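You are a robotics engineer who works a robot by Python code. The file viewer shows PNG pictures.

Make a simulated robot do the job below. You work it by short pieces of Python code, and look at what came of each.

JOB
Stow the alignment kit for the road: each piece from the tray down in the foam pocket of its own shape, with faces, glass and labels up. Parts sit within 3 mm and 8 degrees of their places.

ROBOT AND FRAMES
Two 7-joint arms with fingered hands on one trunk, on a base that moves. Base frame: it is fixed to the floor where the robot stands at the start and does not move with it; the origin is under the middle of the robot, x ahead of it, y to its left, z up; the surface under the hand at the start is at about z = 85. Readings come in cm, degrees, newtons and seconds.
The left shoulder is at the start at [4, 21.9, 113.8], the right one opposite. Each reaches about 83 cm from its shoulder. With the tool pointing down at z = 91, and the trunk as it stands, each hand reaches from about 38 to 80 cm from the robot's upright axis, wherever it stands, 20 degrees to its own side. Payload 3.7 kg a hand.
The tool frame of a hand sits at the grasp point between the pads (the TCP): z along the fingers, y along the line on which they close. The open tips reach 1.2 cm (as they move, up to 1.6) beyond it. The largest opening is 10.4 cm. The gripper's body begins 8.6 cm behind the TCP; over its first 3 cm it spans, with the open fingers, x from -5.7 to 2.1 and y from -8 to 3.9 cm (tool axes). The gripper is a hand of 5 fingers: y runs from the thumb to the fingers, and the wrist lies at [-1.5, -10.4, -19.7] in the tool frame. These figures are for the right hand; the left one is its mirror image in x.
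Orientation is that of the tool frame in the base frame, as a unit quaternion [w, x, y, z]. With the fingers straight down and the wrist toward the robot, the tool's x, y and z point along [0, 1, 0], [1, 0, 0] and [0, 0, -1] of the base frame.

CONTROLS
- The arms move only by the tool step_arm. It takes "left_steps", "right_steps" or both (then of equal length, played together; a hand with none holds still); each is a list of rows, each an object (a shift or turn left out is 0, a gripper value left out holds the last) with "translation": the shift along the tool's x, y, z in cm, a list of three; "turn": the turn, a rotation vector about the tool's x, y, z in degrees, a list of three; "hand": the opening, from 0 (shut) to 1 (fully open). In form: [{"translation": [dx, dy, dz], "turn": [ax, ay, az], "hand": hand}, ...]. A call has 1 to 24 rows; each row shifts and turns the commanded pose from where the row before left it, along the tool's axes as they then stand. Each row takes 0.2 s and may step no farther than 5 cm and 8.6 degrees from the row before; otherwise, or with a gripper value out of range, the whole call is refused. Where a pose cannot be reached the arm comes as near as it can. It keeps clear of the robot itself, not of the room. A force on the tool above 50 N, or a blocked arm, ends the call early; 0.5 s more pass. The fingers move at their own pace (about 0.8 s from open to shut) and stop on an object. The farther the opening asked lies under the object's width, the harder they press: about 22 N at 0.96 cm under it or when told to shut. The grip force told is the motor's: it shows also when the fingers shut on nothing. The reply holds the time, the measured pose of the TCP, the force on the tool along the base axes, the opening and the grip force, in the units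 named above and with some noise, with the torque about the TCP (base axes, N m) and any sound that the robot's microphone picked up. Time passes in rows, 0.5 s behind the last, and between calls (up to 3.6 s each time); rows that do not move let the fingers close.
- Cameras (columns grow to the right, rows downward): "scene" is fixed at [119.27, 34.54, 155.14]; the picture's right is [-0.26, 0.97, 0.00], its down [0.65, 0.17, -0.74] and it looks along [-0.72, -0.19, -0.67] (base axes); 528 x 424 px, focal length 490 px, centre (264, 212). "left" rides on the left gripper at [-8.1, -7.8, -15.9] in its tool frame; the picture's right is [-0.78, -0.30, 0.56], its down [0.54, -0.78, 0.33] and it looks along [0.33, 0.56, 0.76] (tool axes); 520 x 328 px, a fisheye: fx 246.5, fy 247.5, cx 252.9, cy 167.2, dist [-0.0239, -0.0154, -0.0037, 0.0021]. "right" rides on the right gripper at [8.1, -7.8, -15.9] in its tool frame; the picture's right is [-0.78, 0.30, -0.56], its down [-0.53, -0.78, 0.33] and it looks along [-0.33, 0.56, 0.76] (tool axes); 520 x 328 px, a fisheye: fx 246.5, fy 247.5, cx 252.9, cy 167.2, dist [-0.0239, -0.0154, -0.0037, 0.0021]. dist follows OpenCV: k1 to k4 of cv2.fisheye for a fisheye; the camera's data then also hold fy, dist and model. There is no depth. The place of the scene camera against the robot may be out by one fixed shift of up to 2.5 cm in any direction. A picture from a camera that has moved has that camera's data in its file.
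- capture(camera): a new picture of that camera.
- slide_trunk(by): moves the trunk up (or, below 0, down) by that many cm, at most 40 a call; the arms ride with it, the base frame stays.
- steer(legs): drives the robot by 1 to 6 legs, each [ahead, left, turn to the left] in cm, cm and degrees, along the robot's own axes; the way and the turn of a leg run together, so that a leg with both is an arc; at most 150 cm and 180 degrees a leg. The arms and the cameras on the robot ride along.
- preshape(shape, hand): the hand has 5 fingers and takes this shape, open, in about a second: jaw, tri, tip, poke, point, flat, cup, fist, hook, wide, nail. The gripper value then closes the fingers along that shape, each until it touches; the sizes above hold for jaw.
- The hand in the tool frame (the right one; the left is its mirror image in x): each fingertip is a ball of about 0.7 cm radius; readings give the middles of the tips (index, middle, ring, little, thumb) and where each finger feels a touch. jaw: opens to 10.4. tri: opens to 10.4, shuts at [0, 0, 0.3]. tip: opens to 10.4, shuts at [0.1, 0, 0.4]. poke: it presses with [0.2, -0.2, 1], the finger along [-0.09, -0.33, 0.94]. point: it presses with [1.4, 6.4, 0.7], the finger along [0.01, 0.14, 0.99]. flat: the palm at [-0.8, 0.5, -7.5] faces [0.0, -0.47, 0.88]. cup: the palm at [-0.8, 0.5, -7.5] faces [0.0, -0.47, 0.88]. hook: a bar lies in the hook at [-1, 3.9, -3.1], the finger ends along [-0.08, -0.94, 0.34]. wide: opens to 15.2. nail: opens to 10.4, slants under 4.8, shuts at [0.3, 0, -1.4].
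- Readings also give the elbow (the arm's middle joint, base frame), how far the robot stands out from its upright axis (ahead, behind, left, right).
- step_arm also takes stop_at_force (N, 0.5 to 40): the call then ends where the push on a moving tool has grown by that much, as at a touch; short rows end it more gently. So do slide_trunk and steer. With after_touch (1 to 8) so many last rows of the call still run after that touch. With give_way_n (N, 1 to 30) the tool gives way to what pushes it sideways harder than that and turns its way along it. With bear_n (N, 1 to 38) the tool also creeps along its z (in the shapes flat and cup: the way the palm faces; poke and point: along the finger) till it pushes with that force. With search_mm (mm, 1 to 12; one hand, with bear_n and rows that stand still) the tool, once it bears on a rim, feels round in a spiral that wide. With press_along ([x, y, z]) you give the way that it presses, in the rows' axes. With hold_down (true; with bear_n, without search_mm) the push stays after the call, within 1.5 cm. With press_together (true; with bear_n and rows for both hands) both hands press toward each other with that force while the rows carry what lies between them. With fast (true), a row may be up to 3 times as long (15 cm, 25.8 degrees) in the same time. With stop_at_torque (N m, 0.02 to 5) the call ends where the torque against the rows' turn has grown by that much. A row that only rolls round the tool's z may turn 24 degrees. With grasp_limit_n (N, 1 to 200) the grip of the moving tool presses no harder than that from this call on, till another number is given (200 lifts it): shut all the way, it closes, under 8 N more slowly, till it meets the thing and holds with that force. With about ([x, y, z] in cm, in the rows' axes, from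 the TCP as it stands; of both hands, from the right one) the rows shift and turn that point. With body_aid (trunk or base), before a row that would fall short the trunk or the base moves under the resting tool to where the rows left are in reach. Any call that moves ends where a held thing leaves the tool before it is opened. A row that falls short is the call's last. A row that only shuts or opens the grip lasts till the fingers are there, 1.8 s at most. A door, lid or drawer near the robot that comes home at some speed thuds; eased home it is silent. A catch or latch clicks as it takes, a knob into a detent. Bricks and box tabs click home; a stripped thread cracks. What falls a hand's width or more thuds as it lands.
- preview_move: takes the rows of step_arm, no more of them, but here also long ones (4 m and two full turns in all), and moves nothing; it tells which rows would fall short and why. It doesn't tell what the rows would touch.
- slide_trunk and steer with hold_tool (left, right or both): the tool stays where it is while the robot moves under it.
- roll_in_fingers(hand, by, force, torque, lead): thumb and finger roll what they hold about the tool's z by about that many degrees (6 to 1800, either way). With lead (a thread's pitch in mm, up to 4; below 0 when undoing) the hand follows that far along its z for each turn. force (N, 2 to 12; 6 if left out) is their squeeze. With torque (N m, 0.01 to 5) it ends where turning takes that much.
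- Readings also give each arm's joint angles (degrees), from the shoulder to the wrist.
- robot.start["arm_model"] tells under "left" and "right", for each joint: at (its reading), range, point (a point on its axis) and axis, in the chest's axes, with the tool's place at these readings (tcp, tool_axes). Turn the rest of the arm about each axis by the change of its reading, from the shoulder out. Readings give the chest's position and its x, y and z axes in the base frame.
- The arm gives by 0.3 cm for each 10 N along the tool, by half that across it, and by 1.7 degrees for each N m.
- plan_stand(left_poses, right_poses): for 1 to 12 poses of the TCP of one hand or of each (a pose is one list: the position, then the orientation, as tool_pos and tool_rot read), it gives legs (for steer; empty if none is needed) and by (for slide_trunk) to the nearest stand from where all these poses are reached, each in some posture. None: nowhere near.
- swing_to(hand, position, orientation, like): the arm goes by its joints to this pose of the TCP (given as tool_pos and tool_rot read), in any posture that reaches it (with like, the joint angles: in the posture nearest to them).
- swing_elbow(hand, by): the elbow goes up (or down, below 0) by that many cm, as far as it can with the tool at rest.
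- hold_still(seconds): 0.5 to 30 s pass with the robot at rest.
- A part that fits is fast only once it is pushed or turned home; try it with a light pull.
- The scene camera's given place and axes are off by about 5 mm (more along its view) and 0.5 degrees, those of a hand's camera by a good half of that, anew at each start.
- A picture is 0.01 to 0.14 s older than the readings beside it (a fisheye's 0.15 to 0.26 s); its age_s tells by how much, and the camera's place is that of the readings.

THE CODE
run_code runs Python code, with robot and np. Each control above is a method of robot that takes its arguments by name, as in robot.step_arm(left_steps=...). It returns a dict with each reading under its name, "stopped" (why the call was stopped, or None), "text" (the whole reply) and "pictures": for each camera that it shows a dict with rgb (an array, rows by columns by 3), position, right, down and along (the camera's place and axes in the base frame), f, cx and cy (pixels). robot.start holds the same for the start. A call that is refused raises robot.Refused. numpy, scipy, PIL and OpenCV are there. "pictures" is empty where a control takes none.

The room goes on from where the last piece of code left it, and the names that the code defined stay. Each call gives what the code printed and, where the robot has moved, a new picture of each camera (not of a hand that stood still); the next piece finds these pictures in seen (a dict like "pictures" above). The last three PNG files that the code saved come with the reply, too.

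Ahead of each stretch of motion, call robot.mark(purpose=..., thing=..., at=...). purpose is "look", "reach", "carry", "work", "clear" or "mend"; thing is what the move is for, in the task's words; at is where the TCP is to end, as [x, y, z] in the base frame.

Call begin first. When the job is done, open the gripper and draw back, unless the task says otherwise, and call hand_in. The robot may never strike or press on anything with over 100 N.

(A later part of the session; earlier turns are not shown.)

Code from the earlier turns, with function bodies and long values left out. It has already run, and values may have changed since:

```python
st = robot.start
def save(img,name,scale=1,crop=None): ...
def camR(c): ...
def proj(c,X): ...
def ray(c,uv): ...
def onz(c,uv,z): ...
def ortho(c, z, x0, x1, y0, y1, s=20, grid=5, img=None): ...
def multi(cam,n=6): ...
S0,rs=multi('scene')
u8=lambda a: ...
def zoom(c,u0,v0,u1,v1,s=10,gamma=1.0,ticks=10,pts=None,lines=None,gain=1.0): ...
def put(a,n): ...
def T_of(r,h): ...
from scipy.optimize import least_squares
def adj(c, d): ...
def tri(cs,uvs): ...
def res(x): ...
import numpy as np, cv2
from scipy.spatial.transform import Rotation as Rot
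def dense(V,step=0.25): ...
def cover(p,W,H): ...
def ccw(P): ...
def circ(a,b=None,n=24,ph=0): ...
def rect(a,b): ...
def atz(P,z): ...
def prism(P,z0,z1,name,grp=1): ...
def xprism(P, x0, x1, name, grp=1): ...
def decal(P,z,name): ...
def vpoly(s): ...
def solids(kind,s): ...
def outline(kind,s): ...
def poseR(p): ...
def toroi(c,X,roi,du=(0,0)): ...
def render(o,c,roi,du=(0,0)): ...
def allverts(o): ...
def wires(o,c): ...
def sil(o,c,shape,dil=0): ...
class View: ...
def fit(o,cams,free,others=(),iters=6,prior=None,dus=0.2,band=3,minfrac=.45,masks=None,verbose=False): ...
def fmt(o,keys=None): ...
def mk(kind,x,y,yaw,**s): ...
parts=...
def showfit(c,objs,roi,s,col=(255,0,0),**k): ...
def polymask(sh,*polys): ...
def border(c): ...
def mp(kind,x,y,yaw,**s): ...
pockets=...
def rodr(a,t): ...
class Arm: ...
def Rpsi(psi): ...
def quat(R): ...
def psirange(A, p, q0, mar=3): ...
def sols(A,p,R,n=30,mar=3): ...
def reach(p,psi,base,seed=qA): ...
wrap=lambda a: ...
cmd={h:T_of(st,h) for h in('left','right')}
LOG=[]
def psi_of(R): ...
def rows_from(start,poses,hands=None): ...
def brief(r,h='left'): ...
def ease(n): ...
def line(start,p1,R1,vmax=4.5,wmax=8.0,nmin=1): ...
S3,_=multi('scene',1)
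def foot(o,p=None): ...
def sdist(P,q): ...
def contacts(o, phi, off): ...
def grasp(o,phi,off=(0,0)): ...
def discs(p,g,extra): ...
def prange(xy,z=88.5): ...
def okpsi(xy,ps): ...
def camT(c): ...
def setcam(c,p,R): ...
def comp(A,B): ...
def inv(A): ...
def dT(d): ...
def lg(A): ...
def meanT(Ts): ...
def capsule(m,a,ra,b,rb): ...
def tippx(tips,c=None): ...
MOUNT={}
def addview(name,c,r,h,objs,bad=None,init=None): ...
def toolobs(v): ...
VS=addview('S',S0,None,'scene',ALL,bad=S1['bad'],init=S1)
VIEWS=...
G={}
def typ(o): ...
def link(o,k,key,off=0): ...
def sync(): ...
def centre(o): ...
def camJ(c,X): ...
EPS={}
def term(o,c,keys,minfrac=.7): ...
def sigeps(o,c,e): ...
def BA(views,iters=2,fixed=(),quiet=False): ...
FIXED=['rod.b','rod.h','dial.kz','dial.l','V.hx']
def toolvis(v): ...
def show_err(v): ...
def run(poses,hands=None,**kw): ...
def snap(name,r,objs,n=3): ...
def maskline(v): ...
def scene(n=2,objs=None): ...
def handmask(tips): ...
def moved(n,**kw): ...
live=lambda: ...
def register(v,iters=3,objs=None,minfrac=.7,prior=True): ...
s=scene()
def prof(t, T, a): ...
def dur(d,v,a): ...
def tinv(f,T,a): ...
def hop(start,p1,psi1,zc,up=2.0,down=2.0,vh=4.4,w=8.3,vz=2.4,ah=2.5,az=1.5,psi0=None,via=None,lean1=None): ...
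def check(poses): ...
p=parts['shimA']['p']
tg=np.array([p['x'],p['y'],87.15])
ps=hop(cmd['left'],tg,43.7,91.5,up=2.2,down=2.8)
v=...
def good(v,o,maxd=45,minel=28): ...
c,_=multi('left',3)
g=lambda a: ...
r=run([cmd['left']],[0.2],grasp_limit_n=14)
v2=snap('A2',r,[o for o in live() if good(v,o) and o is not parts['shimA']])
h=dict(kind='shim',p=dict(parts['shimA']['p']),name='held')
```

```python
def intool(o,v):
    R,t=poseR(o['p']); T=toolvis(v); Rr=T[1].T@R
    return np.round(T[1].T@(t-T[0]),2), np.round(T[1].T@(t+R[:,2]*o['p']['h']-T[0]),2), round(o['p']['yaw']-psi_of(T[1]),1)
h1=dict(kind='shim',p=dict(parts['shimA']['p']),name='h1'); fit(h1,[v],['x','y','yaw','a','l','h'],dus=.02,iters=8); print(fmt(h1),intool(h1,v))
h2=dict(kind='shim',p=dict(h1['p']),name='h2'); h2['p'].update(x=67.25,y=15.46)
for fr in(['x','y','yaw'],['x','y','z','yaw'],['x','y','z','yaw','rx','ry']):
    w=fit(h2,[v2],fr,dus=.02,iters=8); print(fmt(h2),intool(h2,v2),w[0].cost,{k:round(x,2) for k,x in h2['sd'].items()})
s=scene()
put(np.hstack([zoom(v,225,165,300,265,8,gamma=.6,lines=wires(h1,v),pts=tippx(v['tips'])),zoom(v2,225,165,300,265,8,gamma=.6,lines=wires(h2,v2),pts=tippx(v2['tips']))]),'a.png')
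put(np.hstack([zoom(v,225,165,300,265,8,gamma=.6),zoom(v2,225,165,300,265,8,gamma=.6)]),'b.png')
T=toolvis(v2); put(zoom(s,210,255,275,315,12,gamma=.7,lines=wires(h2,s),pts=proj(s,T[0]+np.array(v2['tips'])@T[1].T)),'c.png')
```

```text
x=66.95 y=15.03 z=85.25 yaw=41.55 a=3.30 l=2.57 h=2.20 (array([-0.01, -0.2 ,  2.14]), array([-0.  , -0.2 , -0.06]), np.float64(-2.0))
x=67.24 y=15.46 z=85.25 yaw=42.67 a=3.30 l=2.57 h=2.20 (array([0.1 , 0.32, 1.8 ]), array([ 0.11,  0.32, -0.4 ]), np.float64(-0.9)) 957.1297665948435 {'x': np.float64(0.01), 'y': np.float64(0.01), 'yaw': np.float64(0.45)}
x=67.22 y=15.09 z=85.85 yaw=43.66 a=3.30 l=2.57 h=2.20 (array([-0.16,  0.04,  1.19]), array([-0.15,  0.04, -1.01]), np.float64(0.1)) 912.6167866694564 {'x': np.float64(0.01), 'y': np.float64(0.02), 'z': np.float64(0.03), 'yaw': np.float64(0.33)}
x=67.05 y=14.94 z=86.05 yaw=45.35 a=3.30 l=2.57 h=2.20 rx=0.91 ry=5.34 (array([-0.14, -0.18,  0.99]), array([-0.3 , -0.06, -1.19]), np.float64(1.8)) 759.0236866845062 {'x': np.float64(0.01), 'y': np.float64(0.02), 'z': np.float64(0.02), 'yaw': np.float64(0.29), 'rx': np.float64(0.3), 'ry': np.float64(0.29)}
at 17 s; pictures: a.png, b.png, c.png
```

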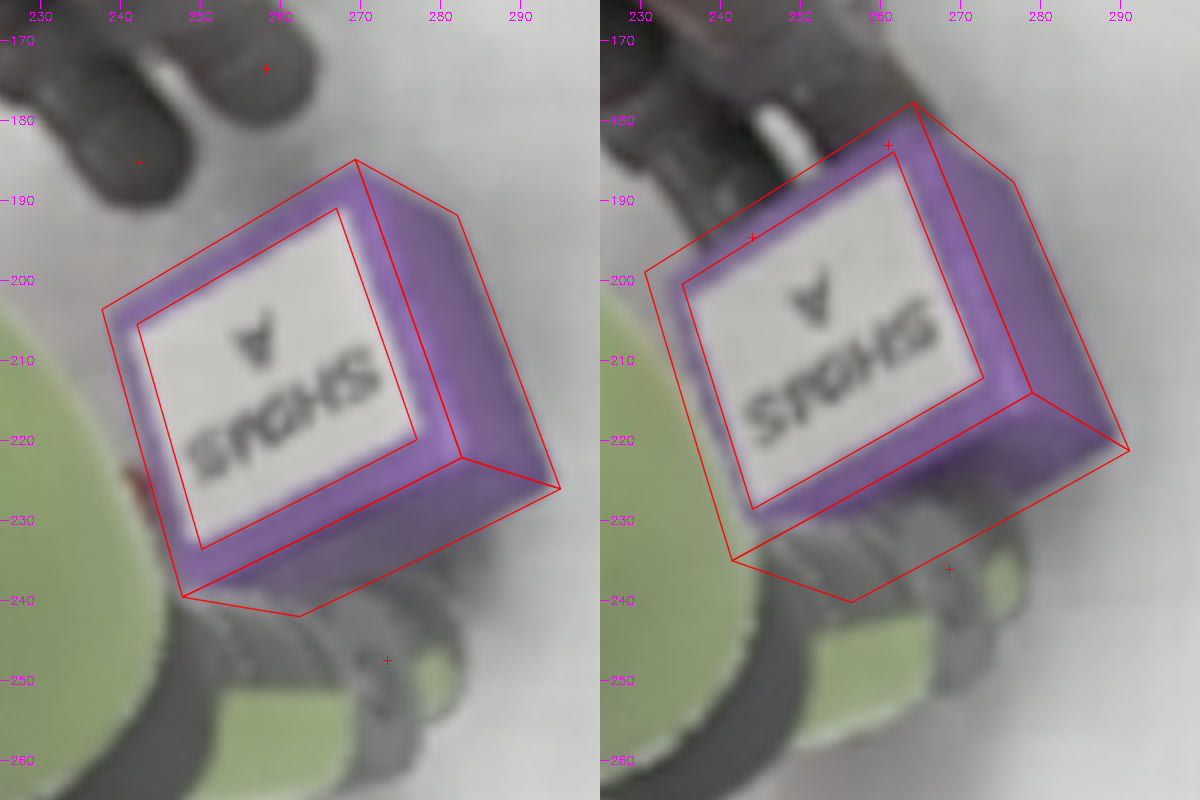

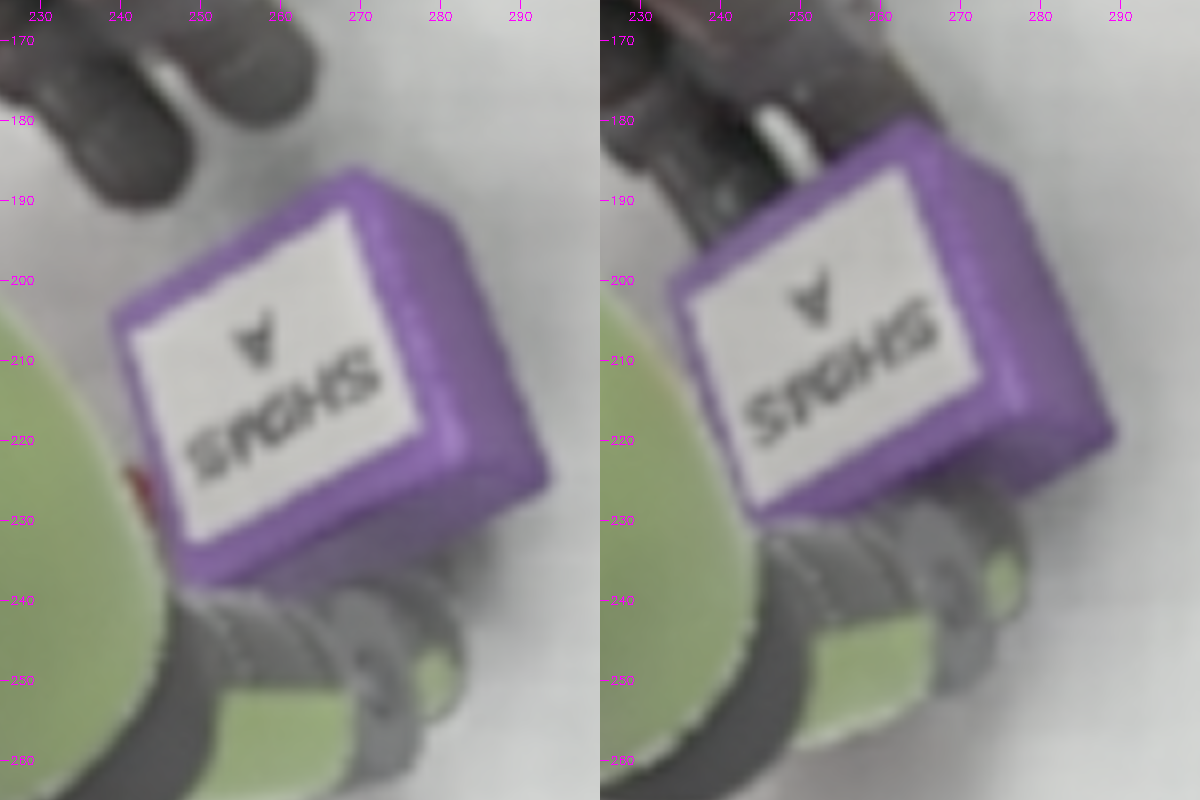

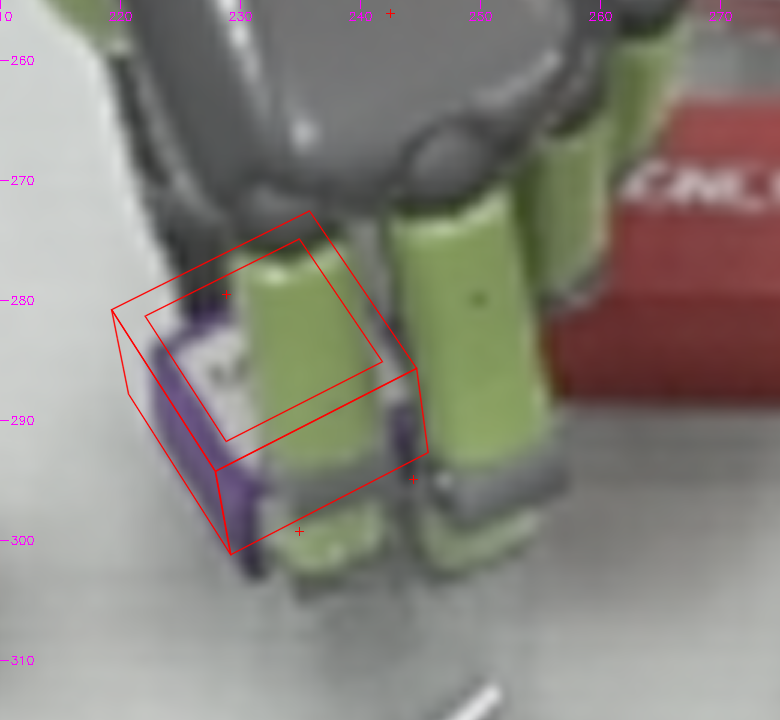

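```python
VIEWS.append(v2); BA(VIEWS,3,FIXED); show_err(v2)
h2=dict(kind='shim',p=dict(h1['p']),name='h2'); h2['p'].update(x=67.25,y=15.46,z=G['ZT']); fit(h2,[v2],['x','y','yaw'],dus=.02); print(fmt(h2),intool(h2,v2))
print([ (r['t'],list(r['pictures'])) for r in LOG])
def balls(c,T,tips,rad=.7):
    out=[]
    for X in T[0]+np.array(tips)[[0,1,4]]@T[1].T:
        a=np.linspace(0,2*np.pi,25); d=X-c['position']; d/=np.linalg.norm(d); e1=np.cross(d,[0,0,1]); e1/=np.linalg.norm(e1); e2=np.cross(d,e1)
        out.append((proj(c,X+rad*(np.cos(a)[:,None]*e1+np.sin(a)[:,None]*e2)),(0,255,255)))
    return out
im=[]
for c_,T,tips,roi in((S0,toolvis(VIEWS[1]),st['left_fingertips'],(345,115,405,160)),(S0,toolvis(VIEWS[2]) if 0 else T_of(st,'right'),st['right_fingertips'],(120,75,180,120)),(S3,toolvis(VIEWS[5]),VIEWS[5]['tips'],(335,195,395,240))):
    q=dict(VS); q['rgb']=c_['rgb']; im.append(zoom(q,*roi,s=8,gamma=.7,lines=balls(q,T,tips)))
put(np.hstack(im),'a.png')
put(np.hstack([zoom(k,225,140,305,295,6,gamma=.6,lines=balls(k,toolvis(k),k['tips'])) for k in (VIEWS[6],VIEWS[7],v)]),'b.png')
k=VIEWS[7]; T=toolvis(k); print('A0 tips in scene',np.round(proj(VS,T[0]+np.array(k['tips'])@T[1].T),1))
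k=VIEWS[6]; T=toolvis(k); print('L4 tips in scene',np.round(proj(VS,T[0]+np.array(k['tips'])@T[1].T),1))
```

```text
iter 0 max step nut2.yaw 0.679 cam step 0.137 eps rms 0.198
iter 1 max step nut2.yaw 0.475 cam step 0.026 eps rms 0.198
iter 2 max step nut1.yaw 0.425 cam step 0.053 eps rms 0.199
S 36 [ 0.5 -0.2  0.2 -0.5 -0.6  0.8]
L0 26 [ 0.3 -0.2 -0.3  0.2  0.5  0.1]
R0 28 [-0.1  1.  -0.  -0.4 -0.2  0.8]
L2 29 [ 0.1 -1.7 -0.2  0.   0.  -0.1]
R2 7 [-0.1 -0.9  0.1  0.5  0.1 -0.8]
L3 29 [-0.   0.2  0.3 -0.1 -0.5 -0.4]
L4 17 [ 0.4  1.5  0.9  0.6 -0.4 -0.1]
A0 13 [-0.1 -0.8  0.5 -0.3 -1.  -0.5]
A2 5 [-0.5  0.8 -1.3 -0.4  1.3  1.1]
mountL [-0.11  0.26 -0.19 -0.06  0.09 -0.01] [ -7.99  -7.96 -16.07] sd [0.13 0.09 0.16 0.08 0.06 0.09]
{'ZT': (85.35, 0.22), 'ZF': (87.68, 0.22), 'dep': (0.73, 0.0), 'foamyaw': (0.35, 0.02)}
vis-cmd [ 0.09  0.04 -0.01] [ 0.16  0.14 -0.16]  read-vis [-0.06 -0.01 -0.08] [-0.13 -0.03  0.08]
x=67.22 y=15.45 z=85.35 yaw=41.96 a=3.30 l=2.57 h=2.20 (array([0.05, 0.3 , 1.79]), array([ 0.06,  0.3 , -0.4 ]), np.float64(-1.6))
[(3.5, []), (5.6, []), (6.5, []), (10.7, []), (12.6, []), (16.1, []), (17.2, [])]
A0 tips in scene [[203.1 268.9]
 [207.  274.8]
 [227.9 250.8]
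 [230.7 253. ]
 [235.5 259.2]]
L4 tips in scene [[182.2 233.9]
 [185.6 240.6]
 [223.7 206.3]
 [226.9 207. ]
 [246.9 212.4]]
at 17 s; pictures: a.png, b.png
```

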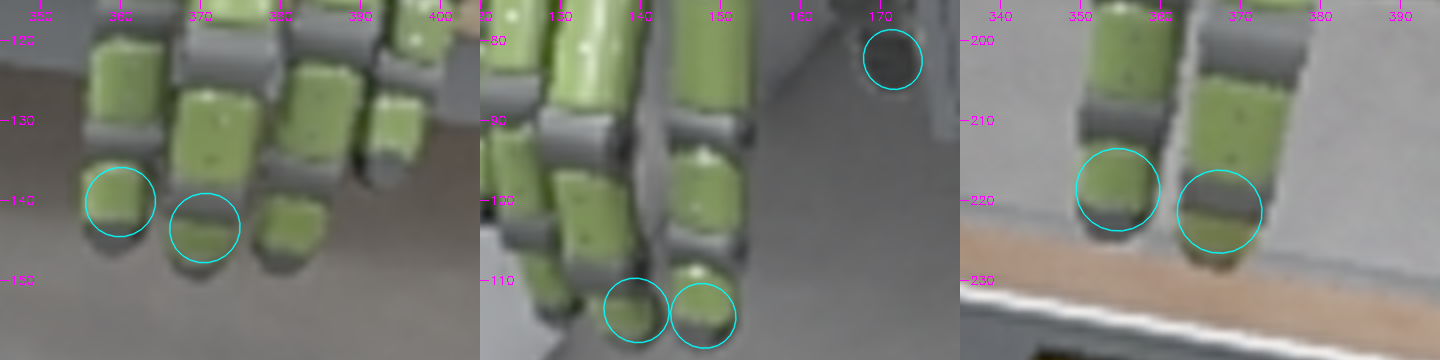

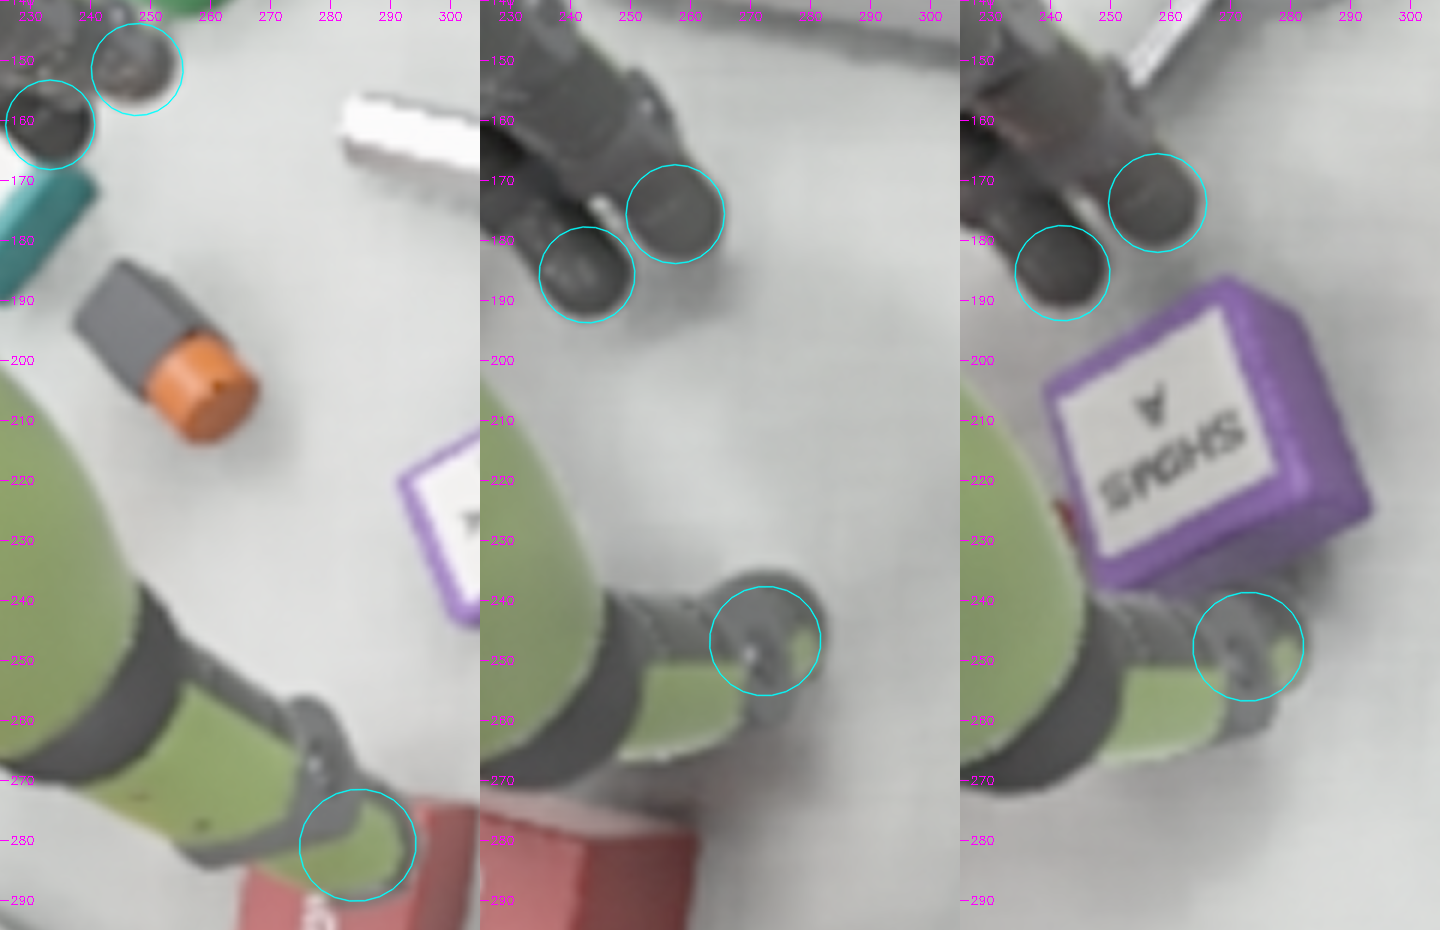

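```python
_solids0=solids
def bprism(P,Q,h,bv,name):
    # P outline, Q inset top outline
    P=ccw(P);Q=ccw(Q); F=[f for f in prism(P,0,h-bv,name) if f[2]!=name+'t']; n=len(P)
    for i in range(n):
        V=np.array([[*P[i],h-bv],[*P[(i+1)%n],h-bv],[*Q[(i+1)%n],h],[*Q[i],h]]); nn=np.cross(V[1]-V[0],V[3]-V[0]); F.append((V,nn/np.linalg.norm(nn),name+'v%d'%i,0))
    F.append((atz(Q,h),np.array([0,0,1.]),name+'t',1)); return F
def crect(a,b,c): 
    a/=2;b/=2; return np.array([(a,b-c),(a-c,b),(-a+c,b),(-a,b-c),(-a,-b+c),(-a+c,-b),(a-c,-b),(a,-b+c)])
def solids(kind,s):
    if kind=='shim' and 'bv' in s:
        b=s['bv']; return [bprism(crect(s['a'],s['a'],b),crect(s['a']-2*b,s['a']-2*b,b*.3),s['h'],b,'p')+decal(rect(s['l'],s['l']),s['h'],'lab')]
    return _solids0(kind,s)
def thumbmask(tips):
    m=np.zeros((328,520),np.uint8); t=tippx(tips); u=(-tips[4][1]-3.14)/2.8; K=np.array([232,252])+u*np.array([9,6]); J=(K+t[4])/2+np.array([2,6])*(1-u)
    capsule(m,(203,216),34,K,20); capsule(m,K,20,J,14); capsule(m,J,14,t[4]+[0,-1],12); return m.astype(bool)
def heldview(v,o):
    q=dict(v); own=cv2.erode(sil(o,v,(328,520)),np.ones((3,3),np.uint8)).astype(bool); q['bad']=(v['bad']&~own)|thumbmask(v['tips']); return q
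h2['p'].update(bv=.18,yaw=42.5); w=fit(h2,[heldview(v2,h2)],['x','y','yaw'],dus=.02,iters=8); print(fmt(h2),intool(h2,v2),w[0].cost)
put(zoom(v2,225,165,300,265,8,gamma=.6,lines=wires(h2,v2)),'b.png')
HELD=dict(n='shimA',o=h2,v=v2,Tc=comp(inv(camT(v2)),poseR(h2['p'])[::-1]))
def held_in_tool(): return comp(MOUNT['left'],HELD['Tc'])
def place_pose(K,yaw,zb):
    # tool position and psi that put the held part's base at the pocket, at height zb
    t,R=held_in_tool(); Rr=Rpsi(0)@R; psi=wrap(yaw-np.degrees(np.arctan2(Rr[1,0],Rr[0,0])))
    return np.array([K['x'],K['y'],zb])-Rpsi(psi)@t,psi
K=pockets['shimA']['p']; tg,a=place_pose(K,K['yaw'],G['ZF']+.7); print(tg,a)
ps=hop(cmd['left'],tg,a,94,up=3.5,down=1.5); ps+=ps[-1:]*2; print(len(ps))
if check(ps):
    robot.mark(purpose='carry',thing='SHIMS A box',at=[float(tg[0]),float(tg[1]),float(tg[2]-1.3)])
    r=run(ps); v3=snap('A3',r,list(pockets.values())); s=scene()
    put(zoom(v3,150,30,500,328,4,lines=[w for o in live() for w in wires(o,v3)]),'a.png')
```

```text
x=67.24 y=15.39 z=85.35 yaw=43.04 a=3.30 l=2.57 h=2.20 bv=0.18 (array([-0.01,  0.27,  1.79]), array([ 0.  ,  0.27, -0.4 ]), np.float64(-0.5)) 989.9534254719042
[64.25230989 49.73994227 90.16796919] 0.8460546880028517
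16
t=21.4 stop= None pos [64.17 49.74 90.08] psi 1.13 err [-0.08  0.   -0.09] [ 0.08 -0.08  0.29] F [0.1, -0.3, -1.1] gap 3.04 grip 13.9
   q [88.4, 89.6, -95.0, 102.5, 76.9, -48.0, 19.2] tips [[-0.91, 2.22, 0.38], [0.97, 2.18, 0.38], [2.53, -0.44, -6.49], [3.69, -0.56, -6.96], [0.05, -2.23, 0.31]]
    {'left_mean force': [0.15, 0.09, -0.85], 'left_touch': [[-0.95, 1.69, 0.45], [0.94, 1.67, 0.34], None, None, [-0.04, -1.71, 0.25]], 'right_mean force': [-0.06, -0.22, 0.24], "left joints allow a turn about the tool's z of": [160.0, -170.0]}
at 21 s; pictures: scene, left, b.png, a.png
```

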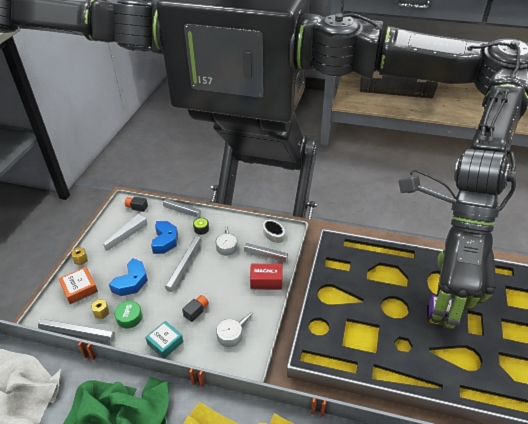

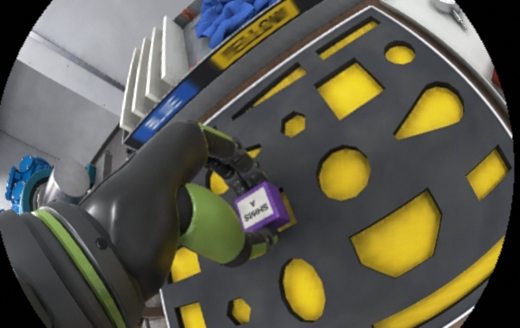

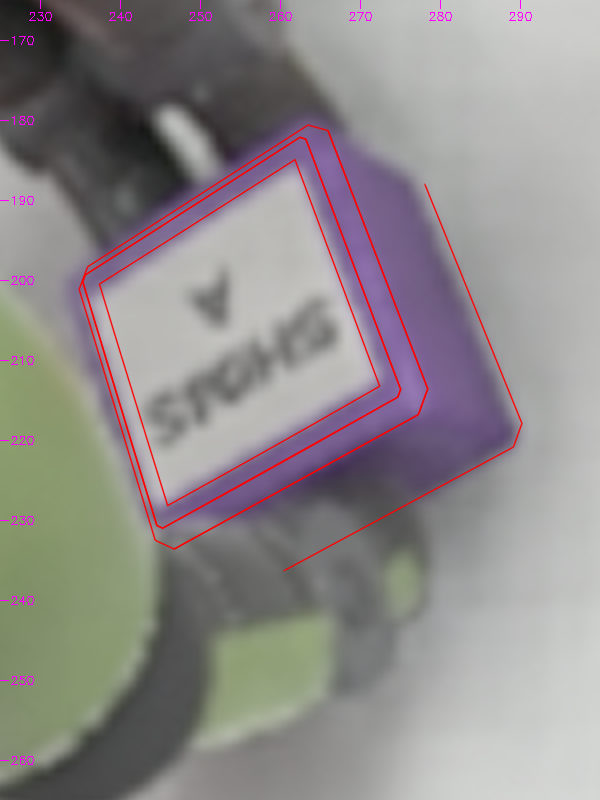

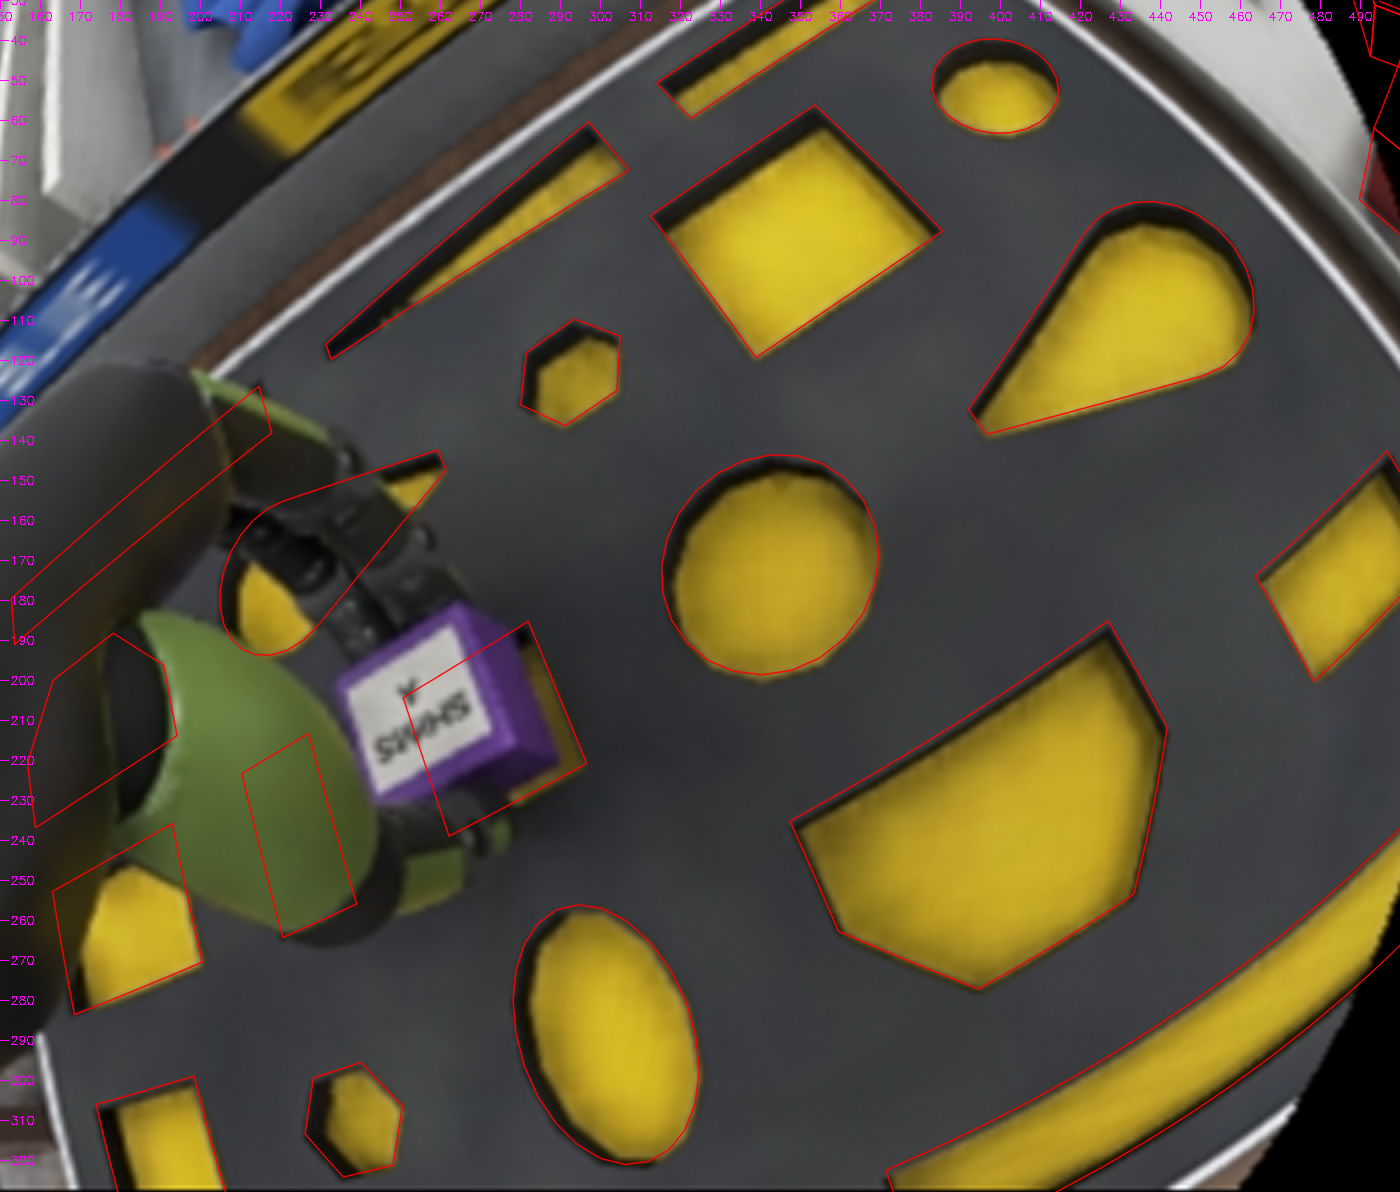

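```python
_solids1=solids; _outline0=outline
def solids(kind,s):
    if kind=='label': return [[(atz(rect(s['l'],s['l']),s['h']),np.array([0,0,1.]),'lab',1)]]
    return _solids1(kind,s)
def fitlabel(o,v,free=('x','y','yaw','l')):
    q=dict(kind='label',p=dict(o['p']),shadow=False,name='lab'); c=dict(v); 
    for it in range(2):
        inner=cv2.erode(sil(q,v,(328,520)),np.ones((7,7),np.uint8)).astype(bool); c['bad']=inner|thumbmask(v['tips'])
        fit(q,[c],list(free),dus=.02,band=2,minfrac=.15,iters=4)
    for k in free: o['p'][k]=q['p'][k]
    return q
def held_world(v):
    t,R=comp(camT(v),HELD['Tc']); o=dict(HELD['o']); o['p']=dict(o['p']); yaw=np.degrees(np.arctan2(R[1,0],R[0,0]))
    rv=np.degrees(Rot.from_matrix(R@Rot.from_euler('z',-yaw,degrees=True).as_matrix()).as_rotvec()); o['p'].update(x=t[0],y=t[1],z=t[2],yaw=yaw,rx=rv[0],ry=rv[1]); return o
v3['occ']=[held_world(v3)]; v3['objs']=[o for o in pockets.values() if good(v3,o)]
register(v3,3); VIEWS.append(v3); BA(VIEWS,2,FIXED); show_err(v3)
h2['p']['z']=G['ZT']; fitlabel(h2,v2); print(fmt(h2),intool(h2,v2)); HELD['Tc']=comp(inv(camT(v2)),poseR(h2['p'])[::-1])
h3=held_world(v3); print(fmt(h3)); fitlabel(h3,v3); print(fmt(h3),intool(h3,v3)); print(fmt(pockets['shimA']))
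put(np.hstack([zoom(v2,225,165,305,265,8,gamma=.6,lines=wires(h2,v2)),zoom(v3,225,165,305,265,8,gamma=.6,lines=wires(h3,v3)+[(w,(0,255,0)) for w in wires(pockets['shimA'],v3)])]),'b.png')
s=scene(); put(zoom(s,415,275,480,340,12,gamma=.7,lines=wires(h3,s)+balls(s,toolvis(v3),v3['tips'],.62)+[(w,(0,255,0)) for w in wires(pockets['shimA'],s)]),'c.png')
```

```text
reg A3 12 eps rms 0.21 last 0.035 pres [-0.3  1.4  0.1 -0.5 -0.4  0.8]
iter 0 max step nut1.yaw 0.33 cam step 0.066 eps rms 0.197
iter 1 max step nut1.yaw 0.28 cam step 0.03 eps rms 0.197
S 36 [ 0.6 -0.2  0.2 -0.5 -0.7  0.8]
L0 26 [ 0.1 -0.5 -0.3  0.4  0.6  0.1]
R0 28 [-0.2  0.8  0.  -0.3 -0.2  0.7]
L2 29 [ 0.3 -2.1 -0.2  0.1  0.1 -0.1]
R2 7 [-0.  -0.7  0.1  0.4  0.2 -0.8]
L3 29 [ 0.1 -0.1  0.3  0.  -0.4 -0.4]
L4 18 [ 0.4  1.4  0.8  0.7 -0.4 -0.1]
A0 13 [-0.  -0.7  0.5 -0.3 -1.  -0.4]
A2 5 [-0.4  0.7 -1.2 -0.7  1.1  0.6]
A3 12 [-0.4  1.1  0.1 -0.3 -0.1  0.3]
mountL [-0.1   0.25 -0.19 -0.07  0.07 -0.06] [ -7.99  -7.95 -16.08] sd [0.13 0.09 0.16 0.07 0.06 0.08]
{'ZT': (85.34, 0.21), 'ZF': (87.69, 0.21), 'dep': (0.76, 0.0), 'foamyaw': (0.39, 0.02)}
vis-cmd [-0.01  0.02 -0.03] [ 0.12 -0.04  0.25]  read-vis [-0.07  0.03  0.  ] [0.   0.04 0.02]
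x=67.31 y=15.28 z=85.34 yaw=43.96 a=3.30 l=2.38 h=2.20 bv=0.18 (array([-0.14,  0.25,  1.79]), array([-0.13,  0.25, -0.4 ]), np.float64(0.4))
x=64.50 y=49.63 z=88.34 yaw=1.51 a=3.30 l=2.38 h=2.20 bv=0.18 rx=-0.09 ry=-0.04
x=64.46 y=49.59 z=88.34 yaw=1.02 a=3.30 l=2.38 h=2.20 bv=0.18 rx=-0.09 ry=-0.04 (array([-0.17,  0.21,  1.79]), array([-0.16,  0.21, -0.4 ]), np.float64(-0.1))
x=64.49 y=49.74 z=87.69 yaw=0.39 dep=0.76 a=3.59
at 21 s; pictures: b.png, c.png
```

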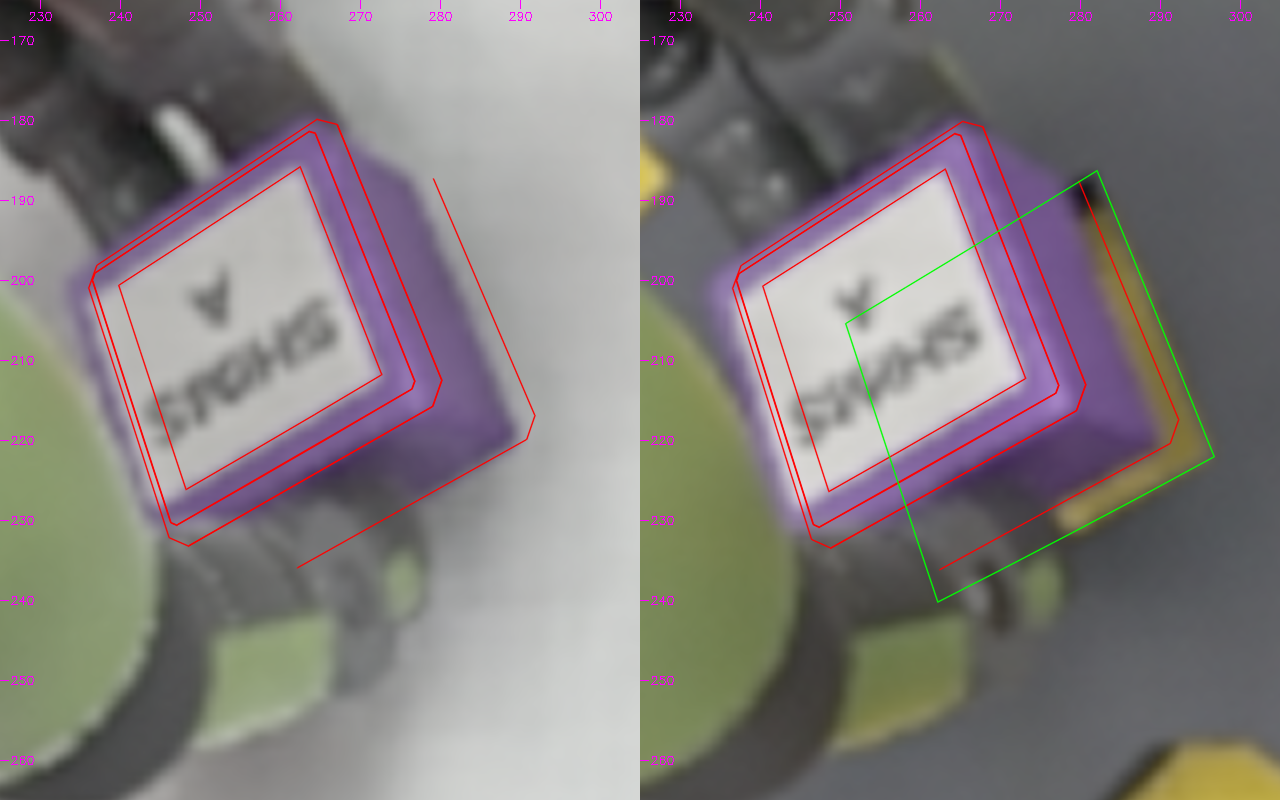

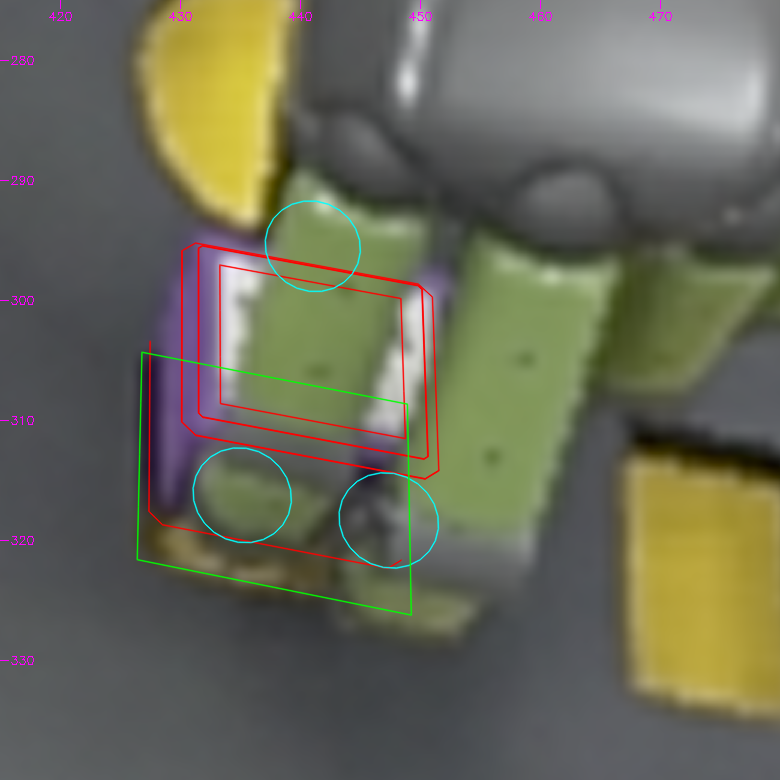

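```python
def topview(v,z,cx,cy,half,s=80,gamma=.7,polys=()):
    o=ortho(v,z,cx-half,cx+half,cy-half,cy+half,s=s,grid=0); o=np.ascontiguousarray(u8(255*(o/255.)**gamma))
    for P_,col in polys:
        P_=np.asarray(P_); q=np.stack([(cy+half-P_[:,1])*s-.5,(cx+half-P_[:,0])*s-.5],1); cv2.polylines(o,[(q*16).astype(np.int32)],True,col,1,cv2.LINE_AA,4)
    return o
def blob(v,z,cx,cy,half,f,s=50,thr=None):
    o=ortho(v,z,cx-half,cx+half,cy-half,cy+half,s=s,grid=0).astype(np.float32); g=f(o); n=len(g)
    m=(g>thr).astype(np.uint8); cs,_=cv2.findContours(m,cv2.RETR_EXTERNAL,cv2.CHAIN_APPROX_NONE)
    cs=[k for k in cs if cv2.pointPolygonTest(cv2.convexHull(k),(n/2,n/2),False)>0]; k=max(cs,key=cv2.contourArea)[:,0].astype(float)
    return np.stack([cx+half-(k[:,1]+.5)/s,cy+half-(k[:,0]+.5)/s],1)
def fitsquare(P_,p):
    def f(x):
        c,s=np.cos(np.radians(x[2])),np.sin(np.radians(x[2])); q=(P_-x[:2])@np.array([[c,-s],[s,c]]); return np.abs(q).max(1)-x[3]/2
    return least_squares(f,[p['x'],p['y'],p['yaw'],p['l']],loss='cauchy',f_scale=.03).x
def fitlabel(o,v):
    p=o['p']; z=p['z']+p['h']; g=ortho(v,z,p['x']-p['a']/2,p['x']+p['a']/2,p['y']-p['a']/2,p['y']+p['a']/2,s=20,grid=0).min(2)
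    thr=(np.percentile(g,85)+np.percentile(g,12))/2
    P_=blob(v,z,p['x'],p['y'],p['a']*.75,lambda o:o.min(2),thr=thr); x=fitsquare(P_,p); p.update(x=x[0],y=x[1],yaw=x[2],l=x[3]); return P_
h2['p'].update(x=67.22,y=15.45,l=2.6); fitlabel(h2,v2); print(fmt(h2),intool(h2,v2)); HELD['Tc']=comp(inv(camT(v2)),poseR(h2['p'])[::-1])
h3=held_world(v3); print(fmt(h3)); P_=fitlabel(h3,v3); print(fmt(h3),intool(h3,v3)); K=pockets['shimA']['p']; print(fmt(pockets['shimA']))
def inspect(v,h,pk,half=None,s=None):
    p=h['p']; K=pk['p']; F=foot(pk); half=half or np.abs(F-[K['x'],K['y']]).max()+1.0; s=s or int(230/half)
    pl=[(F,(0,255,0)),(foot(h),(255,0,0))]
    return np.hstack([topview(v,z,K['x'],K['y'],half,s,polys=q) for z,q in((p['z']+p['h'],pl),(p['z'],pl),(K['z'],pl[:1]))])
put(inspect(v3,h3,pockets['shimA']),'a.png')
```

```text
x=67.30 y=15.56 z=85.34 yaw=43.48 a=3.30 l=2.78 h=2.20 bv=0.18 (array([0.07, 0.43, 1.79]), array([ 0.08,  0.43, -0.4 ]), np.float64(-0.1))
x=64.68 y=49.84 z=88.34 yaw=1.03 a=3.30 l=2.78 h=2.20 bv=0.18 rx=-0.09 ry=-0.04
x=64.64 y=49.82 z=88.34 yaw=0.58 a=3.30 l=2.77 h=2.20 bv=0.18 rx=-0.09 ry=-0.04 (array([0.05, 0.39, 1.79]), array([ 0.06,  0.39, -0.4 ]), np.float64(-0.5))
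x=64.49 y=49.74 z=87.69 yaw=0.39 dep=0.76 a=3.59
at 21 s; pictures: a.png
```

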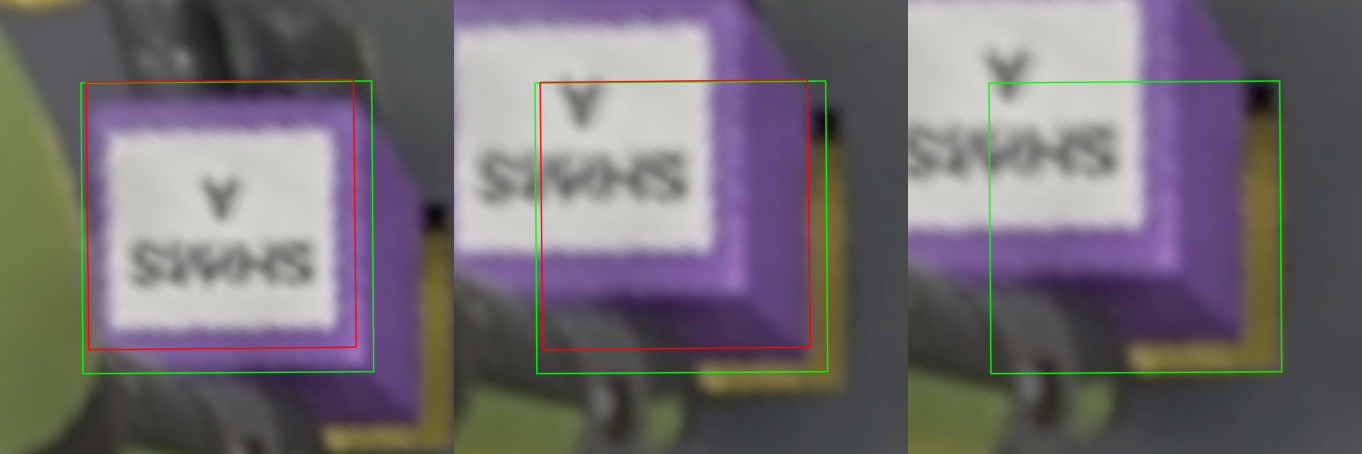

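```python
def lower(dxy,dyaw,dz,about,step=.3,force=3.5):
    p0,R0_=cmd['left']; Rz=Rot.from_euler('z',dyaw,degrees=True).as_matrix(); ab=np.r_[about,p0[2]]
    p1=ab+Rz@(p0-ab)+np.r_[dxy,0]; n=int(np.ceil(dz/step)); R1_=Rz@R0_
    zs=np.linspace(0,dz,n+1)[1:]; ps=[(p1-[0,0,z],R1_) for z in zs]
    if np.linalg.norm(dxy)>.15 or abs(dyaw)>1.5: ps=[(p1,R1_)]+ps
    ps+=ps[-1:]
    return run(ps,stop_at_force=force)
robot.mark(purpose='carry',thing='SHIMS A box',at=(cmd['left'][0]+[.03,-.07,-1.45]).tolist())
r=lower([.03,-.07],-.2,1.45,[h3['p']['x'],h3['p']['y']])
v4=snap('A4',r,v3['objs']); v4['occ']=[held_world(v4)]; register(v4); show_err(v4); h4=held_world(v4); print(fmt(h4))
put(inspect(v4,h4,pockets['shimA']),'a.png')
s=scene(); put(zoom(s,415,285,480,345,12,gamma=.6,lines=balls(s,toolvis(v4),v4['tips'],.62)),'c.png')
```

```text
t=23.0 stop= stopped in row 6 (left hand): the force on the tool changed by as much as was asked; the commanded pose now lies on the row's line, as far along as the tool got pos [64.35 49.71 89.11] psi 0.57 err [0.07 0.04 0.39] [ 0.16  0.16 -0.08] F [-0.1, 0.4, 0.3] gap 3.0 grip 13.9
   q [87.0, 89.1, -95.6, 102.0, 76.7, -46.0, 19.0] tips [[-0.9, 2.14, 0.47], [0.97, 2.18, 0.38], [2.53, -0.44, -6.49], [3.69, -0.56, -6.96], [0.05, -2.16, 0.3]]
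    {'left_touch': [[-0.87, 1.63, 0.46], [0.85, 1.69, 0.38], None, None, [0.16, -1.71, 0.3]], "left joints allow a turn about the tool's z of": [160.0, -170.0], 'stopped in row 6 (left hand)': "the force on the tool changed by as much as was asked; the commanded pose now lies on the row's line, as far along as the tool got"}
t: 23.0
left_tool_pos: [64.35, 49.71, 89.11]
left_tool_rot: [-0.002, 0.704, 0.711, 0.0]
left_wrist_force: [-0.1, 0.4, 0.3]
left_moment: [0.02, 0.0, -0.02]
left_finger_gap: 3.0
left_gripper_force: 13.9
left_shape: tri
left_fingertips: [[-0.9, 2.14, 0.47], [0.97, 2.18, 0.38], [2.53, -0.44, -6.49], [3.69, -0.56, -6.96], [0.05, -2.16, 0.3]]
left_touch: [[-0.87, 1.63, 0.46], [0.85, 1.69, 0.38], -, -, [0.16, -1.71, 0.3]]
left_joint angles: [87.0, 89.1, -95.6, 102.0, 76.7, -46.0, 19.0]
left_elbow: [25.38, 55.78, 113.07]
right_tool_pos: [62.26, -43.19, 111.98]
right_tool_rot: [0.0, 0.707, 0.707, 0.0]
right_wrist_force: [-0.1, -1.2, 0.4]
right_moment: [0.03, 0.0, -0.03]
right_finger_gap: 10.37
right_gripper_force: 0.1
right_shape: jaw
right_fingertips: [[0.52, 5.88, 0.25], [-1.13, 5.84, 0.38], [-2.8, 5.95, 0.1], [-4.34, 5.72, -1.86], [0.0, -5.95, 0.19]]
right_joint angles: [112.6, 83.2, -79.7, 100.0, -92.4, 86.3, -163.3]
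right_elbow: [27.89, -51.45, 116.02]
left joints allow a turn about the tool's z of: [160.0, -170.0]
trunk travel left (down, up): [-37.3, 9.9]
robot x, y, heading: [18.71, 2.19, -0.1]
stands out: [51.6, 36.1, 59.2, 59.1]
chest position: [18.67, 2.08, 113.5]
chest axes: [[1.0, 0.0, -0.0007], [0.0, 1.0, -0.0001], [0.0007, 0.0001, 1.0]]
stopped in row 6 (left hand): the force on the tool changed by as much as was asked; the commanded pose now lies on the row's line, as far along as the tool got
reg A4 11 eps rms 0.07 last 0.013 pres [ 0.   0.3  1.1 -0.7 -0.1 -0.4]
vis-cmd [0.08 0.01 0.34] [ 0.09  0.09 -0.01]  read-vis [-0.02 -0.    0.09] [ 0.    0.08 -0.04]
x=64.79 y=49.76 z=87.27 yaw=0.57 a=3.30 l=2.78 h=2.20 bv=0.18 rx=-0.12 ry=0.09
at 23 s; pictures: scene, left, a.png, c.png
```

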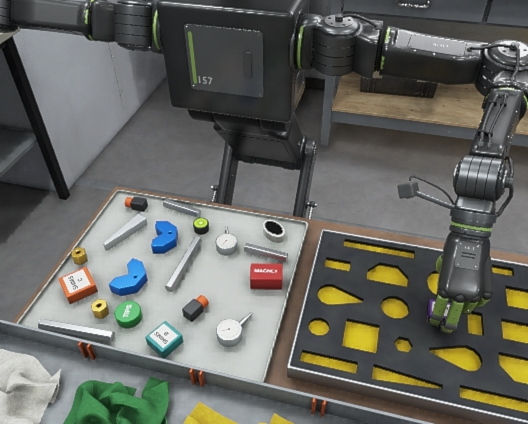

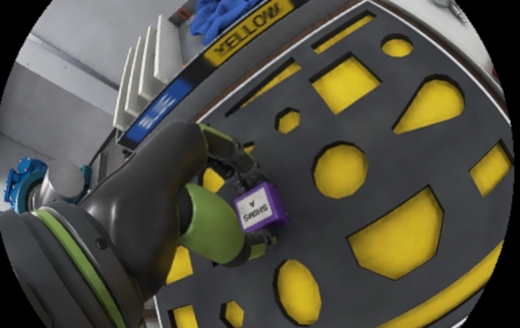

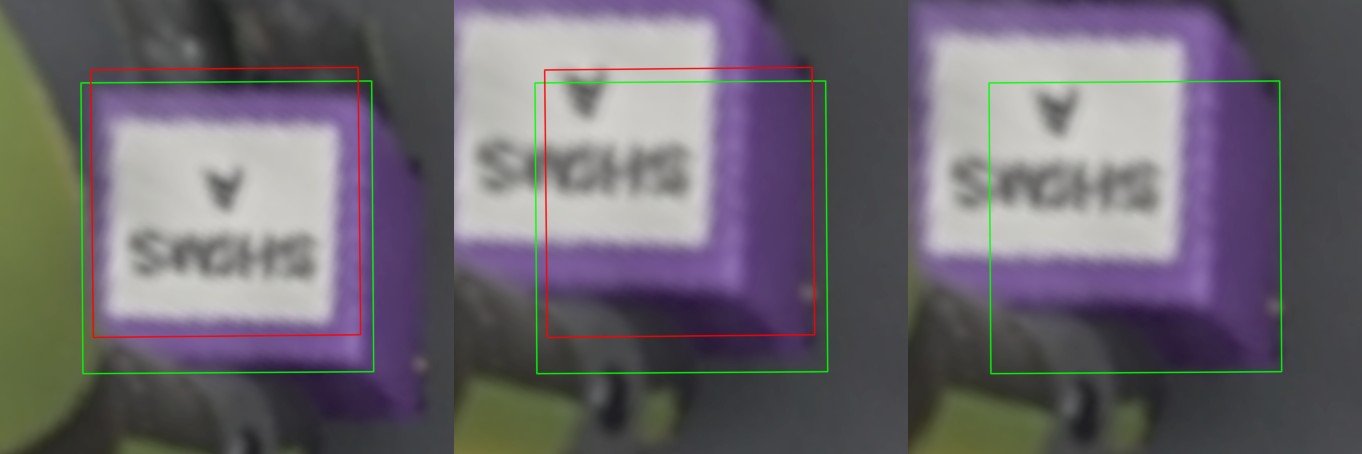

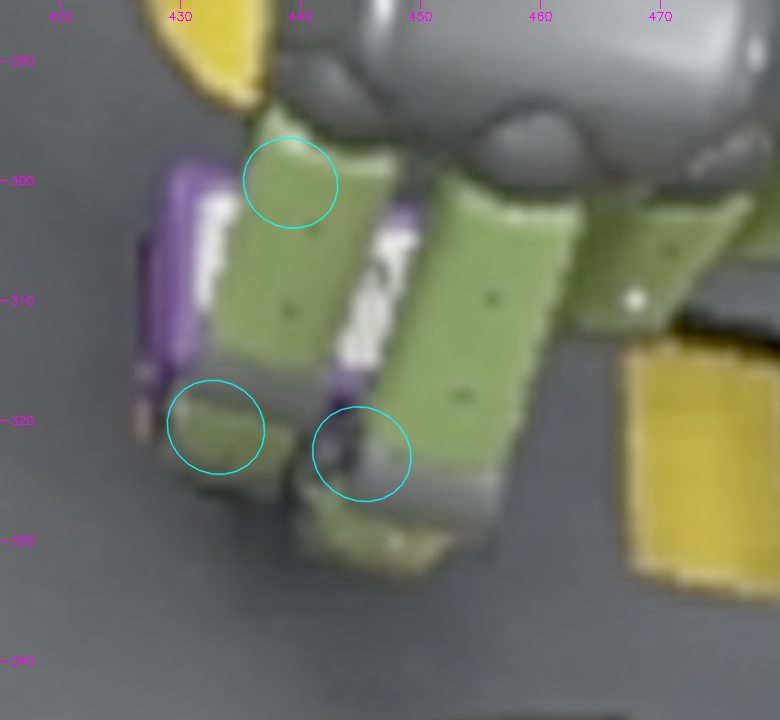

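```python
def resync(v):
    p,R=cmd['left']; cmd['left']=(np.array([p[0],p[1],(toolvis(v)[0][2]+toolobs(v)[0][2])/2]),R)
resync(v4)
def release(gap,thing,rise=3.5,extra=.9):
    p,R=cmd['left']; hv=(gap+extra)/10.2; ps=[(p,R)]+[(p+[0,0,z],R) for z in(.7,rise*.65,rise)]+[(p+[0,0,rise],R)]
    robot.mark(purpose='clear',thing=thing,at=ps[-1][0].tolist())
    return run(ps,[hv]*len(ps))
r=release(3.2,'SHIMS A box')
v5=snap('A5',r,v3['objs']); h5=dict(h4); h5['p']=dict(h4['p'],x=K['x'],y=K['y'],z=G['ZF']-G['dep'],rx=0,ry=0); v5['occ']=[h5]; register(v5); show_err(v5)
put(inspect(v5,h5,pockets['shimA']),'a.png')
```

```text
t=25.1 stop= None pos [64.49 49.78 92.61] psi 0.57 err [0.21 0.11 0.  ] [ 0.16  0.16 -0.08] F [0.6, 0.3, 0.2] gap 4.14 grip 0.0
   q [89.5, 89.6, -91.7, 102.5, 79.2, -52.2, 17.2] tips [[-0.87, 2.83, 0.44], [0.96, 2.79, 0.38], [2.42, -0.7, -5.64], [3.63, -0.87, -6.1], [0.01, -2.89, 0.31]]
    {"left joints allow a turn about the tool's z of": [160.0, -170.0]}
reg A5 13 eps rms 0.09 last 0.01 pres [-0.7 -0.5  0.4 -0.5 -0.4 -0.5]
vis-cmd [ 0.13  0.06 -0.04] [ 0.09  0.05 -0.02]  read-vis [0.04 0.06 0.03] [ 0.04  0.05 -0.06]
at 25 s; pictures: scene, left, a.png
```

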